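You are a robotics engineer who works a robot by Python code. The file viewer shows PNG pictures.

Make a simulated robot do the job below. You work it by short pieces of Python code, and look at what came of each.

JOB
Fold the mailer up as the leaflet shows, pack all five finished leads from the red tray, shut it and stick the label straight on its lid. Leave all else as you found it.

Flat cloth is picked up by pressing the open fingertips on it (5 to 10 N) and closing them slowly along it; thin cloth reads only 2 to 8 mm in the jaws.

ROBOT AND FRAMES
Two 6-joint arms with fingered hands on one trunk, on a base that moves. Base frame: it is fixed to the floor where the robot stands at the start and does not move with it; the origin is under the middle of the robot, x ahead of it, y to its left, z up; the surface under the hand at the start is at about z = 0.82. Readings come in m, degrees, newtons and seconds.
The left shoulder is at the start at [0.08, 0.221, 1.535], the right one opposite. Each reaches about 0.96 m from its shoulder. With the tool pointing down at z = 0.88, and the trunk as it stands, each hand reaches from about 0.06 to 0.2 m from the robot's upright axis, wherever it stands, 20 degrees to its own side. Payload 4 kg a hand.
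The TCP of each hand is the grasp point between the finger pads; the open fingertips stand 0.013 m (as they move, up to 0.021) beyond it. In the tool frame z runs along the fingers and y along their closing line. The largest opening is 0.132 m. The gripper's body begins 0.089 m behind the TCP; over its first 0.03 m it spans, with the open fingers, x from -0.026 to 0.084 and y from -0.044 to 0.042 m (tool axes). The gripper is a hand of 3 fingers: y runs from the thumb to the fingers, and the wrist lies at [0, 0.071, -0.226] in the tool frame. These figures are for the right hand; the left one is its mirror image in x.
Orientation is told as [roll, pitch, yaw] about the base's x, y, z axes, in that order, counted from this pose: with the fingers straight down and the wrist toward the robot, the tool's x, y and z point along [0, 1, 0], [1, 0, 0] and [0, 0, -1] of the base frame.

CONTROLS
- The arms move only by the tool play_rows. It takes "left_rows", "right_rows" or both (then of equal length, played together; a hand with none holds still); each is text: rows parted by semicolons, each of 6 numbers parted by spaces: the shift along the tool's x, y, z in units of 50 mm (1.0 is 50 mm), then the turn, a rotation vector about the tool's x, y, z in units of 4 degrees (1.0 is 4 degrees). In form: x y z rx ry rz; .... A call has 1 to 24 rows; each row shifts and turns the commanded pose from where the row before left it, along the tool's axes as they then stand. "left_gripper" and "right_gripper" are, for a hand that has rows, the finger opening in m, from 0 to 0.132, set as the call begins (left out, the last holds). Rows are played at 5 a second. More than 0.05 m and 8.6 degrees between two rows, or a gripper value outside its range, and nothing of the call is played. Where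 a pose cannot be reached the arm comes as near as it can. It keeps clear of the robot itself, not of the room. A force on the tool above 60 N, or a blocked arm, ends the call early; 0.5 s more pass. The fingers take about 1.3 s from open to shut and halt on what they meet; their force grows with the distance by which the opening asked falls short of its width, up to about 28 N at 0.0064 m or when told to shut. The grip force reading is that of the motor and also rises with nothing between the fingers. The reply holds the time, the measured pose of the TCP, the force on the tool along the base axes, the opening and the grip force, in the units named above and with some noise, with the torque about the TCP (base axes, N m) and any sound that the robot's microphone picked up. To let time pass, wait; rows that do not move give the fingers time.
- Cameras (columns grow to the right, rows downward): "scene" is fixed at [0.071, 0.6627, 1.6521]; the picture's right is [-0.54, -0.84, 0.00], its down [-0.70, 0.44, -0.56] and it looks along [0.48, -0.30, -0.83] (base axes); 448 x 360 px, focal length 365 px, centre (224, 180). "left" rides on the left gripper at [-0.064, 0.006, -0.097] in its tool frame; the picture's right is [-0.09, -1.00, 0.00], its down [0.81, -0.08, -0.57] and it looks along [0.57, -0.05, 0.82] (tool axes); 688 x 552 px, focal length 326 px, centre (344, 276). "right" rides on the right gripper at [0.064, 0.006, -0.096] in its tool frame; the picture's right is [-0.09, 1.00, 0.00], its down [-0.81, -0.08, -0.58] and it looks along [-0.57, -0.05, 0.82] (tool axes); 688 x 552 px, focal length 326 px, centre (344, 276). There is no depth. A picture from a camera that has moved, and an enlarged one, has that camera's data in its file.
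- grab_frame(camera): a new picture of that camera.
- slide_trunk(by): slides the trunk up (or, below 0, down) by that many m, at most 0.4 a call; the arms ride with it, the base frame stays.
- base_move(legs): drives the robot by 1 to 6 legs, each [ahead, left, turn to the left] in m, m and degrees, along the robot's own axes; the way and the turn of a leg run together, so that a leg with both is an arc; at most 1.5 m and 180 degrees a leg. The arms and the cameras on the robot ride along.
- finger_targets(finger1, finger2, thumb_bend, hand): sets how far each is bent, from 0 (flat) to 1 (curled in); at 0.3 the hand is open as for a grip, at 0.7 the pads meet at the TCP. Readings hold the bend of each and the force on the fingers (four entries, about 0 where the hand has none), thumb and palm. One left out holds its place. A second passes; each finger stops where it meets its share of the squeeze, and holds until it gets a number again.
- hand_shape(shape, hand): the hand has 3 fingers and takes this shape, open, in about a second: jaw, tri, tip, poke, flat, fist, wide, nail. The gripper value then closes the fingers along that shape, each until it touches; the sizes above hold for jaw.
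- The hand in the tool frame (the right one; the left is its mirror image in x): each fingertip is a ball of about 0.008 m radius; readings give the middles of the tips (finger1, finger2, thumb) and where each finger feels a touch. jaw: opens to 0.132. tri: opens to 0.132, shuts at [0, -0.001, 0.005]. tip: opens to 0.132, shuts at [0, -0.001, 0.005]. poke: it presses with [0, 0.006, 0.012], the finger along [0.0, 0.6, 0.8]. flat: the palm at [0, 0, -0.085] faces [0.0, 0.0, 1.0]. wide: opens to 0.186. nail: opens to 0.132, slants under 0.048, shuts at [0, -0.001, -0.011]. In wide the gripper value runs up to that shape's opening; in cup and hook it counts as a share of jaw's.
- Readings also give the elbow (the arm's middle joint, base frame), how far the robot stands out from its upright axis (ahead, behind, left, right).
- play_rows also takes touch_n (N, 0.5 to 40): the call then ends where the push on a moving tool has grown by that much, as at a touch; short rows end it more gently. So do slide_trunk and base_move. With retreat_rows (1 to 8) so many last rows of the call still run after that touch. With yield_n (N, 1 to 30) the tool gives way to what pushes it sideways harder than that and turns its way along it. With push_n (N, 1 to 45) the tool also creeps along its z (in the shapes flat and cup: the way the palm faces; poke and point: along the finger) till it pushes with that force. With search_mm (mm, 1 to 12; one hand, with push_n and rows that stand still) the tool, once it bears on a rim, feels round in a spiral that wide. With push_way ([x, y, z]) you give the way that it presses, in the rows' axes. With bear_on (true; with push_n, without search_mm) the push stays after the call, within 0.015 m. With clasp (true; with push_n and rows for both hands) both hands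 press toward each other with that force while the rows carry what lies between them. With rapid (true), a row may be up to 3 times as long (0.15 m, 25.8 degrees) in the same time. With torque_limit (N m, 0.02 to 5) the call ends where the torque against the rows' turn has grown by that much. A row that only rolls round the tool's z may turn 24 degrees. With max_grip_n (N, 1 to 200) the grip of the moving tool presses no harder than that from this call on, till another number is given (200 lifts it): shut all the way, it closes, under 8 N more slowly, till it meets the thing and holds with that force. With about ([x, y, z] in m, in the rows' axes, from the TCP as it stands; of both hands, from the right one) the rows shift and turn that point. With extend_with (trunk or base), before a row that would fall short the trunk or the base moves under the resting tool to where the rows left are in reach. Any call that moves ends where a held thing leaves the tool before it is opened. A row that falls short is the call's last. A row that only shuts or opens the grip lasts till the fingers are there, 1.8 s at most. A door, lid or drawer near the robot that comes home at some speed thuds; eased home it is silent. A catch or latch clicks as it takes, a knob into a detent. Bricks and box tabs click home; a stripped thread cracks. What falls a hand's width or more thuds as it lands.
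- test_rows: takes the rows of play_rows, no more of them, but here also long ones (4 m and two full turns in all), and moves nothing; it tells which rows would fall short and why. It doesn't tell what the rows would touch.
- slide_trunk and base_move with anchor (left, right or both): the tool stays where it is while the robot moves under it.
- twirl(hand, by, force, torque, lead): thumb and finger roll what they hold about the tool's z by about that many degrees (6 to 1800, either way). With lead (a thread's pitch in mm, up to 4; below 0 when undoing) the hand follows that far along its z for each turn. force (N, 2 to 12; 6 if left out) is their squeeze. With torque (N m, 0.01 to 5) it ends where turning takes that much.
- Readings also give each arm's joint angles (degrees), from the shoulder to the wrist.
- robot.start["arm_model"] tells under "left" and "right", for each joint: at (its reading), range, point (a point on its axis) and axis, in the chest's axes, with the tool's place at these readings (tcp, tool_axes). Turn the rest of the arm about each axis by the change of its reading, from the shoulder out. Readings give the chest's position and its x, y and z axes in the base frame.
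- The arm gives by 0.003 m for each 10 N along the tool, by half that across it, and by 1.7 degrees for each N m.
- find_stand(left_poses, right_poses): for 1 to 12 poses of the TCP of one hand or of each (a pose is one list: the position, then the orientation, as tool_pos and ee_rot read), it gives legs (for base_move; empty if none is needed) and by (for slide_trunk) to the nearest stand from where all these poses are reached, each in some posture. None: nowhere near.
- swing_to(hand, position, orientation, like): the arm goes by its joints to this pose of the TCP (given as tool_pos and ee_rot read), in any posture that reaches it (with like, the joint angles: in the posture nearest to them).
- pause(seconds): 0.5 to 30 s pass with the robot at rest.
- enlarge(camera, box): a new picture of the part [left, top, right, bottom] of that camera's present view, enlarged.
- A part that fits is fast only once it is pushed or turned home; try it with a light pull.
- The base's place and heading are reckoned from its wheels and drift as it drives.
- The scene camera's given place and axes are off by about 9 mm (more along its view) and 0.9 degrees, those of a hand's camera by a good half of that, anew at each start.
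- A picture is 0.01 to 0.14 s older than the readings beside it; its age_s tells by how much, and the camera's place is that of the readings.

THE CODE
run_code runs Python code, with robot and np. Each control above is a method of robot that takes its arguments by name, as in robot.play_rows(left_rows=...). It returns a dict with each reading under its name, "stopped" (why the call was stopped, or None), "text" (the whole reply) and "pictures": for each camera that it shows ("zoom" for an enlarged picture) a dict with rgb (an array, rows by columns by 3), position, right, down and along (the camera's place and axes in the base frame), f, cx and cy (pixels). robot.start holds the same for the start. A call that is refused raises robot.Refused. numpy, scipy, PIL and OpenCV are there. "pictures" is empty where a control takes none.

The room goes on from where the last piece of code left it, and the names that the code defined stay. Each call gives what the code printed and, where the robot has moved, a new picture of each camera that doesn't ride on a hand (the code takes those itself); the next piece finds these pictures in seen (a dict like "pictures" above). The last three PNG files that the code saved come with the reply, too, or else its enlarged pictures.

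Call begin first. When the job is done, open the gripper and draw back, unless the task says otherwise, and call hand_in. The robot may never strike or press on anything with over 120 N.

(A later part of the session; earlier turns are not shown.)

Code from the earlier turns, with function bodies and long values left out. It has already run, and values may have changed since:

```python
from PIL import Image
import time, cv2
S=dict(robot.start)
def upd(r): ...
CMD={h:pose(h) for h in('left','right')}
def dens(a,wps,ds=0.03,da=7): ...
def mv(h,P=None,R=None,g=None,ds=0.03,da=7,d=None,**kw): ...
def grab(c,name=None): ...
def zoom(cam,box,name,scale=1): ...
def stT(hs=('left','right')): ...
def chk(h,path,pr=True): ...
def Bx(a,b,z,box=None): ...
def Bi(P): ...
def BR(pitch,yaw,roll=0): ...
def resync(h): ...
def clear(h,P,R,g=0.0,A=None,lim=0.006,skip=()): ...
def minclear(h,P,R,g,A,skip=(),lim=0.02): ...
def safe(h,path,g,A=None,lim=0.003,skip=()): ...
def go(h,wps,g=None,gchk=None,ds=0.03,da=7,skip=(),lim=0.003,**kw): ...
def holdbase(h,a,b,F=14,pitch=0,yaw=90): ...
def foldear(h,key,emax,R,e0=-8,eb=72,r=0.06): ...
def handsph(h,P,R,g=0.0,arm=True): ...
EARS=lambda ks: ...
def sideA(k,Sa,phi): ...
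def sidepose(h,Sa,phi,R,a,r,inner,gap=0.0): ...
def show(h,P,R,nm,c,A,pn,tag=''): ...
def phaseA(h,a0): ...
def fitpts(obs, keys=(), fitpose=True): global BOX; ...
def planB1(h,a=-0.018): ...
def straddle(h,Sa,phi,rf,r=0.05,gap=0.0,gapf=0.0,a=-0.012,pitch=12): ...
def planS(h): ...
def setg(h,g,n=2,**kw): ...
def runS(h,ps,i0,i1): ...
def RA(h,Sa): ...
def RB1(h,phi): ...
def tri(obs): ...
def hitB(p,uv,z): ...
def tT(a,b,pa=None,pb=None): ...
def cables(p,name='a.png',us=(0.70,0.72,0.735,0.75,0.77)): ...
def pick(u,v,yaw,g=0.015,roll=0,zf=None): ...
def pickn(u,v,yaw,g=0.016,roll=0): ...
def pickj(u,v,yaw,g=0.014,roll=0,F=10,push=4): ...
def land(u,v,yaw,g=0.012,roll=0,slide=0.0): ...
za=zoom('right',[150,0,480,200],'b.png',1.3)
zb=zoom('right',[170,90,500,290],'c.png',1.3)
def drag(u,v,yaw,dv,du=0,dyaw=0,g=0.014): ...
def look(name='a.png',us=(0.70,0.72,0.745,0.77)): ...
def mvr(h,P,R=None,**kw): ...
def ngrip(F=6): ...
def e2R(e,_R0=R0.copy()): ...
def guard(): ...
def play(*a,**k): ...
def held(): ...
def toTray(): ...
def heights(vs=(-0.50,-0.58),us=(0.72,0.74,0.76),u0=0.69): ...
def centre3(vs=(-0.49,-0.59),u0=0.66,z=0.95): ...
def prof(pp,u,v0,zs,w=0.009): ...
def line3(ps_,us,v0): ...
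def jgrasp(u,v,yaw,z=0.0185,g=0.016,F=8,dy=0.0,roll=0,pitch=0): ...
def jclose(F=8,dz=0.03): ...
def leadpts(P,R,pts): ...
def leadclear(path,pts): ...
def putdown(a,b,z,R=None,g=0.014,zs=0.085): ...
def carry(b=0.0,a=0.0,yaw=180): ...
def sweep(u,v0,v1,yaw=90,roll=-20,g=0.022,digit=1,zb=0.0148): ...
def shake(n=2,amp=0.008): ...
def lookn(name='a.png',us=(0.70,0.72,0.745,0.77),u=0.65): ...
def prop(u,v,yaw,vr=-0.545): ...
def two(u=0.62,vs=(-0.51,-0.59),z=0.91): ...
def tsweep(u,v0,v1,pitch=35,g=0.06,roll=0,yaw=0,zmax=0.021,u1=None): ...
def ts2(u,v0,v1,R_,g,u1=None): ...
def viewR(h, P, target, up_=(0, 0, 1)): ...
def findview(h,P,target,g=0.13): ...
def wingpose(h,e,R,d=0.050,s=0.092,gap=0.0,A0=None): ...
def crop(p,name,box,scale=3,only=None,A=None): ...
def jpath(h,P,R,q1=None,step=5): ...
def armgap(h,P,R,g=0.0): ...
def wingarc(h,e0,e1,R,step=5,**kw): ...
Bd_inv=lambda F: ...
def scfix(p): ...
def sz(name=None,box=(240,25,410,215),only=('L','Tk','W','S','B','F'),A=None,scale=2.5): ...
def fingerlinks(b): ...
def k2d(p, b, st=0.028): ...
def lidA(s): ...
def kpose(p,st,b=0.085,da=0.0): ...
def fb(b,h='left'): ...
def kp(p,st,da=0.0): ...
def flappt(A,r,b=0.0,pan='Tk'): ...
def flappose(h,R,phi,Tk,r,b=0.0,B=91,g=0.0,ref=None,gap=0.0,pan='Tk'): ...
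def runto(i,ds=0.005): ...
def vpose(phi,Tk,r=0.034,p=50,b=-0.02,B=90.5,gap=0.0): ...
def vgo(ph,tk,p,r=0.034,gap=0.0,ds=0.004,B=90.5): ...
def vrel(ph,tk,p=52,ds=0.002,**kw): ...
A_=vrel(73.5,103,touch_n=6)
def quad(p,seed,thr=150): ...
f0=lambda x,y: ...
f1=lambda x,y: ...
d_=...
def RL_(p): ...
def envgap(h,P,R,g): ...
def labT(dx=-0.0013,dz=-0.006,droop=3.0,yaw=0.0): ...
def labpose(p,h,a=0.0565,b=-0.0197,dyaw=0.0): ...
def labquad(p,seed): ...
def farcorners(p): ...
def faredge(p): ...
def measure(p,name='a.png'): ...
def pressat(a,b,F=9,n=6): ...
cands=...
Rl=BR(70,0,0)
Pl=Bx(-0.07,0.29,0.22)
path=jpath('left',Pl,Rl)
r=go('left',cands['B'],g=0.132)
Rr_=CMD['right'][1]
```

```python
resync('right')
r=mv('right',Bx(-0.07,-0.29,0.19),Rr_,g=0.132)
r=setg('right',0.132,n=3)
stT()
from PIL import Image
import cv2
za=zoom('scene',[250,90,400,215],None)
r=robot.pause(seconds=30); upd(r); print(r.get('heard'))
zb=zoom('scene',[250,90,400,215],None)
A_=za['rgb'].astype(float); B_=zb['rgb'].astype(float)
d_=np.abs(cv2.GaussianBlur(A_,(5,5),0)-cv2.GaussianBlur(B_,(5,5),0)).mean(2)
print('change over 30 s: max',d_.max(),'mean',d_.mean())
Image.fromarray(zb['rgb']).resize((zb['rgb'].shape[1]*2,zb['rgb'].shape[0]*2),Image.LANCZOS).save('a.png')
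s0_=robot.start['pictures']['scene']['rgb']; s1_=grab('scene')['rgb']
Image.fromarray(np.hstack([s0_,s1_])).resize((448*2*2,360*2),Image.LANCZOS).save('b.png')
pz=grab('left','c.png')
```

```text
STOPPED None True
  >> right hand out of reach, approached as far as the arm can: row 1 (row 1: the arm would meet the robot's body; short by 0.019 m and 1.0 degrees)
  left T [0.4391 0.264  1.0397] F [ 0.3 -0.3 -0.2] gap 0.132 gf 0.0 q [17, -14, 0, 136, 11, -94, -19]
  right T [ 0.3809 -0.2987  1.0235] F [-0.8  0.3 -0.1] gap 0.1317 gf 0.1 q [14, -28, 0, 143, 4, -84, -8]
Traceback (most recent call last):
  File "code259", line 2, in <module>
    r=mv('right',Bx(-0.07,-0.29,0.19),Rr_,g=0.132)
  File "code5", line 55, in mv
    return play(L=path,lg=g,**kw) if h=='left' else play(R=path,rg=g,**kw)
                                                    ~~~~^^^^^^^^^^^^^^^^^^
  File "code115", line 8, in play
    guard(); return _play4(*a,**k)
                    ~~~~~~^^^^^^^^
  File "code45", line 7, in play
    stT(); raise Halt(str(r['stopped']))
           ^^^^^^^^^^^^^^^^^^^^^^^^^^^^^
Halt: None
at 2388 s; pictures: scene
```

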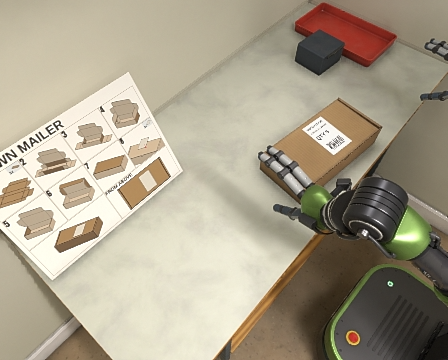

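```python
for rows in ["0 0 0.6 0 0 0","0 0 0.9 0 0 0","0 0 0.5 0 0 0; 0 0 0.5 0 0 0","0 0.5 0.5 0 0 0","0.5 0 0.5 0 0 0","-0.5 0 0.5 0 0 0"]:
    t_=robot.test_rows(right_rows=rows)
    print(rows,'->',t_['text'][:300].replace('\n',' | '))
print(S['right_elbow'],S['right_joint angles'],S['right_tool_pos'],S['right_ee_rot'])
```

```text
0 0 0.6 0 0 0 -> every row is in reach | right fingertips at the last pose, as now bent (base frame): [[0.5, -0.167, 1.08], [0.504, -0.19, 1.08], [0.452, -0.189, 0.94]]
0 0 0.9 0 0 0 -> every row is in reach | right fingertips at the last pose, as now bent (base frame): [[0.514, -0.164, 1.075], [0.518, -0.188, 1.075], [0.465, -0.186, 0.935]]
0 0 0.5 0 0 0; 0 0 0.5 0 0 0 -> every row is in reach | right fingertips at the last pose, as now bent (base frame): [[0.518, -0.163, 1.073], [0.523, -0.187, 1.073], [0.47, -0.186, 0.933]]
0 0.5 0.5 0 0 0 -> every row is in reach | right fingertips at the last pose, as now bent (base frame): [[0.504, -0.166, 1.105], [0.508, -0.189, 1.105], [0.455, -0.188, 0.965]]
0.5 0 0.5 0 0 0 -> every row is in reach | right fingertips at the last pose, as now bent (base frame): [[0.491, -0.143, 1.081], [0.495, -0.167, 1.081], [0.442, -0.165, 0.942]]
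-0.5 0 0.5 0 0 0 -> right hand would fall short: row 1 (row 1: the arm would meet the robot's body; short by 0.035 m and 0.0 degrees; the last pose is in reach with the trunk moved by -0.05 m; with extend_with the robot looks for a place from which the rows are in reach) | right fingertips at the last pose, as now bent (
[-0.069, -0.2362, 1.0644] [14.1, -28.5, 0.0, 142.6, 3.9, -84.1, -8.3] [0.4452, -0.1899, 1.0235] [-1.7, -70.3, 12.4]
at 2388 s; pictures: scene
```

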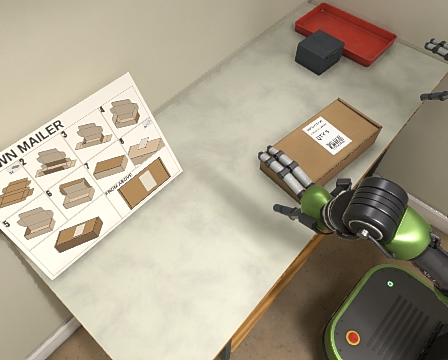

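```python
rows="0.3 0.3 0.4 0 0 0; 0.2 0.3 0.3 0 0 0; 0 0 0 0 0 0"
t_=robot.test_rows(right_rows=rows); print(t_['text'][:200])
if 'every row is in reach' in t_['text']:
    r=robot.play_rows(right_rows=rows,right_gripper=0.132); upd(r); print(r['stopped'], r['right_elbow'])
    resync('right')
stT()
from PIL import Image
import cv2
za=zoom('scene',[250,90,400,215],None)
r=robot.pause(seconds=30); upd(r); print(r.get('heard'), r.get('left_mean force'), r.get('right_mean force'))
zb=zoom('scene',[250,90,400,215],None)
A_=za['rgb'].astype(float); B_=zb['rgb'].astype(float)
d_=np.abs(cv2.GaussianBlur(A_,(5,5),0)-cv2.GaussianBlur(B_,(5,5),0)).mean(2)
print('change over 30 s: max',d_.max(),'mean',d_.mean())
Image.fromarray(zb['rgb']).resize((zb['rgb'].shape[1]*2,zb['rgb'].shape[0]*2),Image.LANCZOS).save('a.png')
s0_=robot.start['pictures']['scene']['rgb']; s1_=grab('scene')['rgb']
Image.fromarray(np.hstack([s0_,s1_])).resize((448*2*2,360*2),Image.LANCZOS).save('b.png')
pz=grab('right','c.png')
```

```text
every row is in reach
right fingertips at the last pose, as now bent (base frame): [[0.51, -0.139, 1.106], [0.514, -0.163, 1.106], [0.462, -0.161, 0.966]]
None [-0.0085, -0.2472, 1.0416]
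  left T [0.4389 0.264  1.0399] F [ 0.7 -0.4 -0.3] gap 0.132 gf 0.1 q [17, -14, 0, 136, 11, -94, -19]
  right T [ 0.4264 -0.276   1.0389] F [ 0.1 -0.4  0.3] gap 0.1317 gf 0.0 q [6, -20, 0, 140, 0, -90, -1]
None [-0.05, 0.02, 0.0] [-0.02, -0.02, -0.02]
change over 30 s: max 7.69921875 mean 0.3749692886594742
at 2419 s; pictures: scene, a.png, b.png, c.png
```

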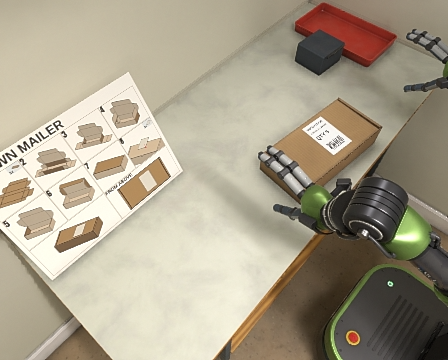

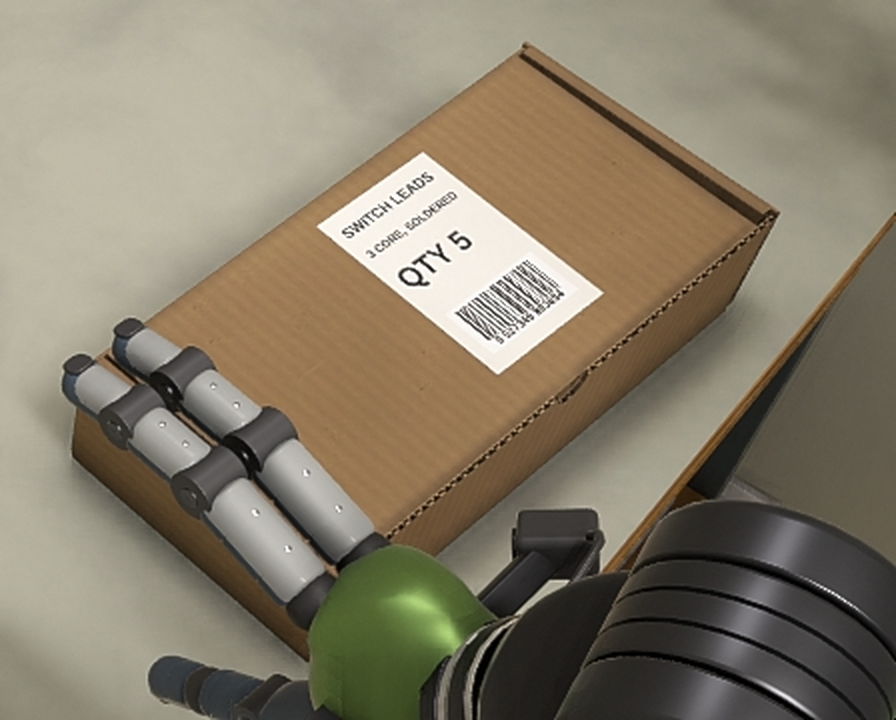

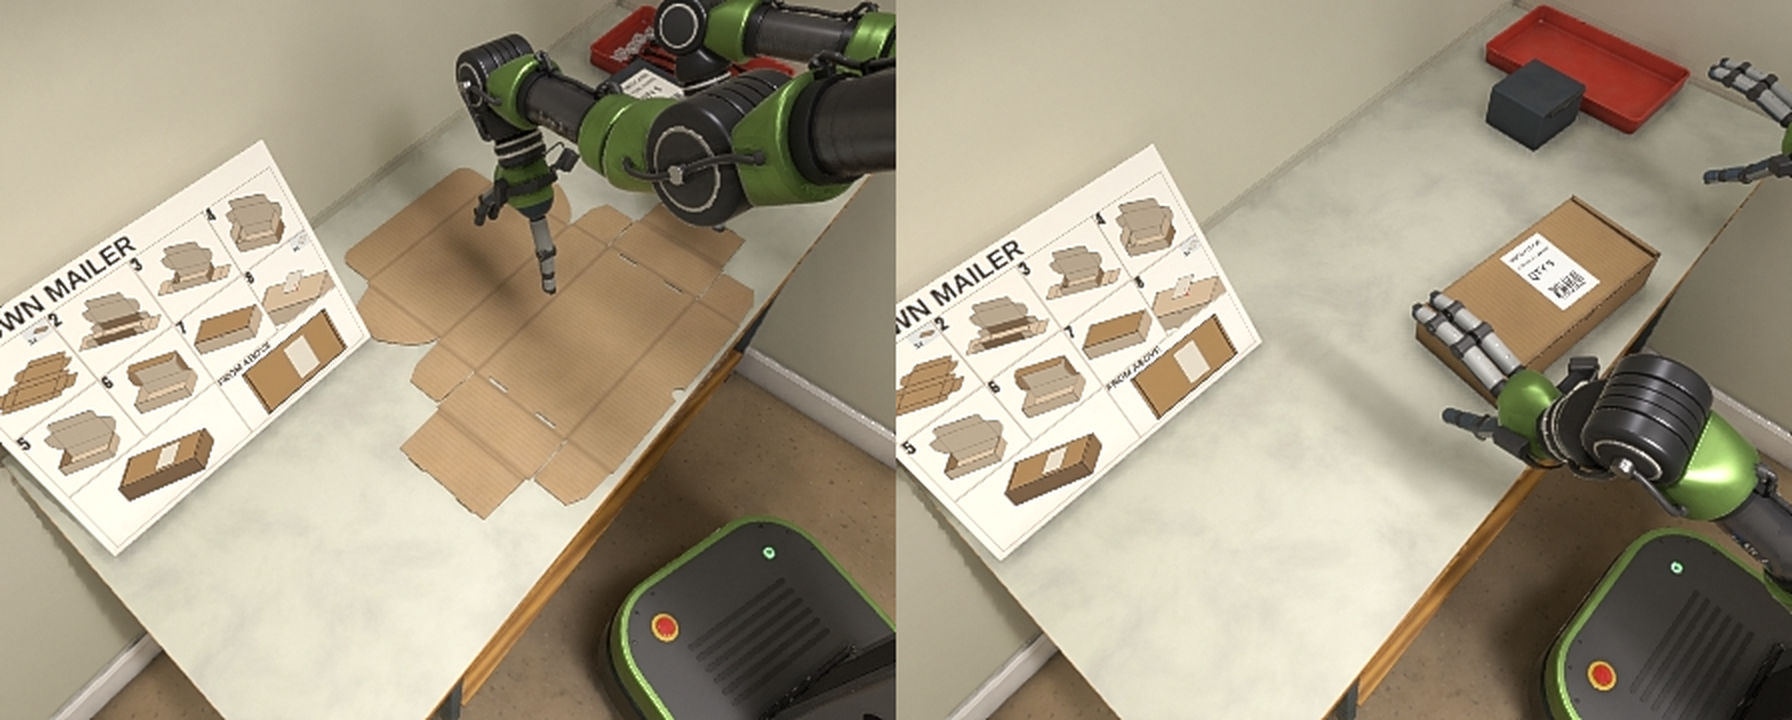

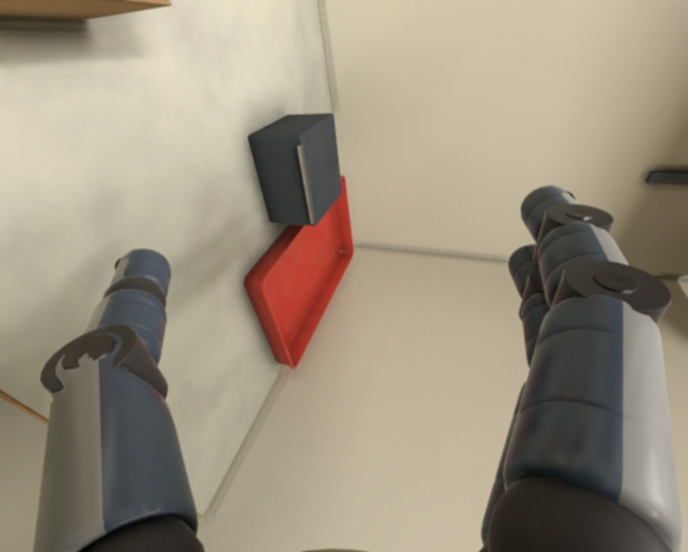

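Request:
hand_in()

```text
Handed in.
```

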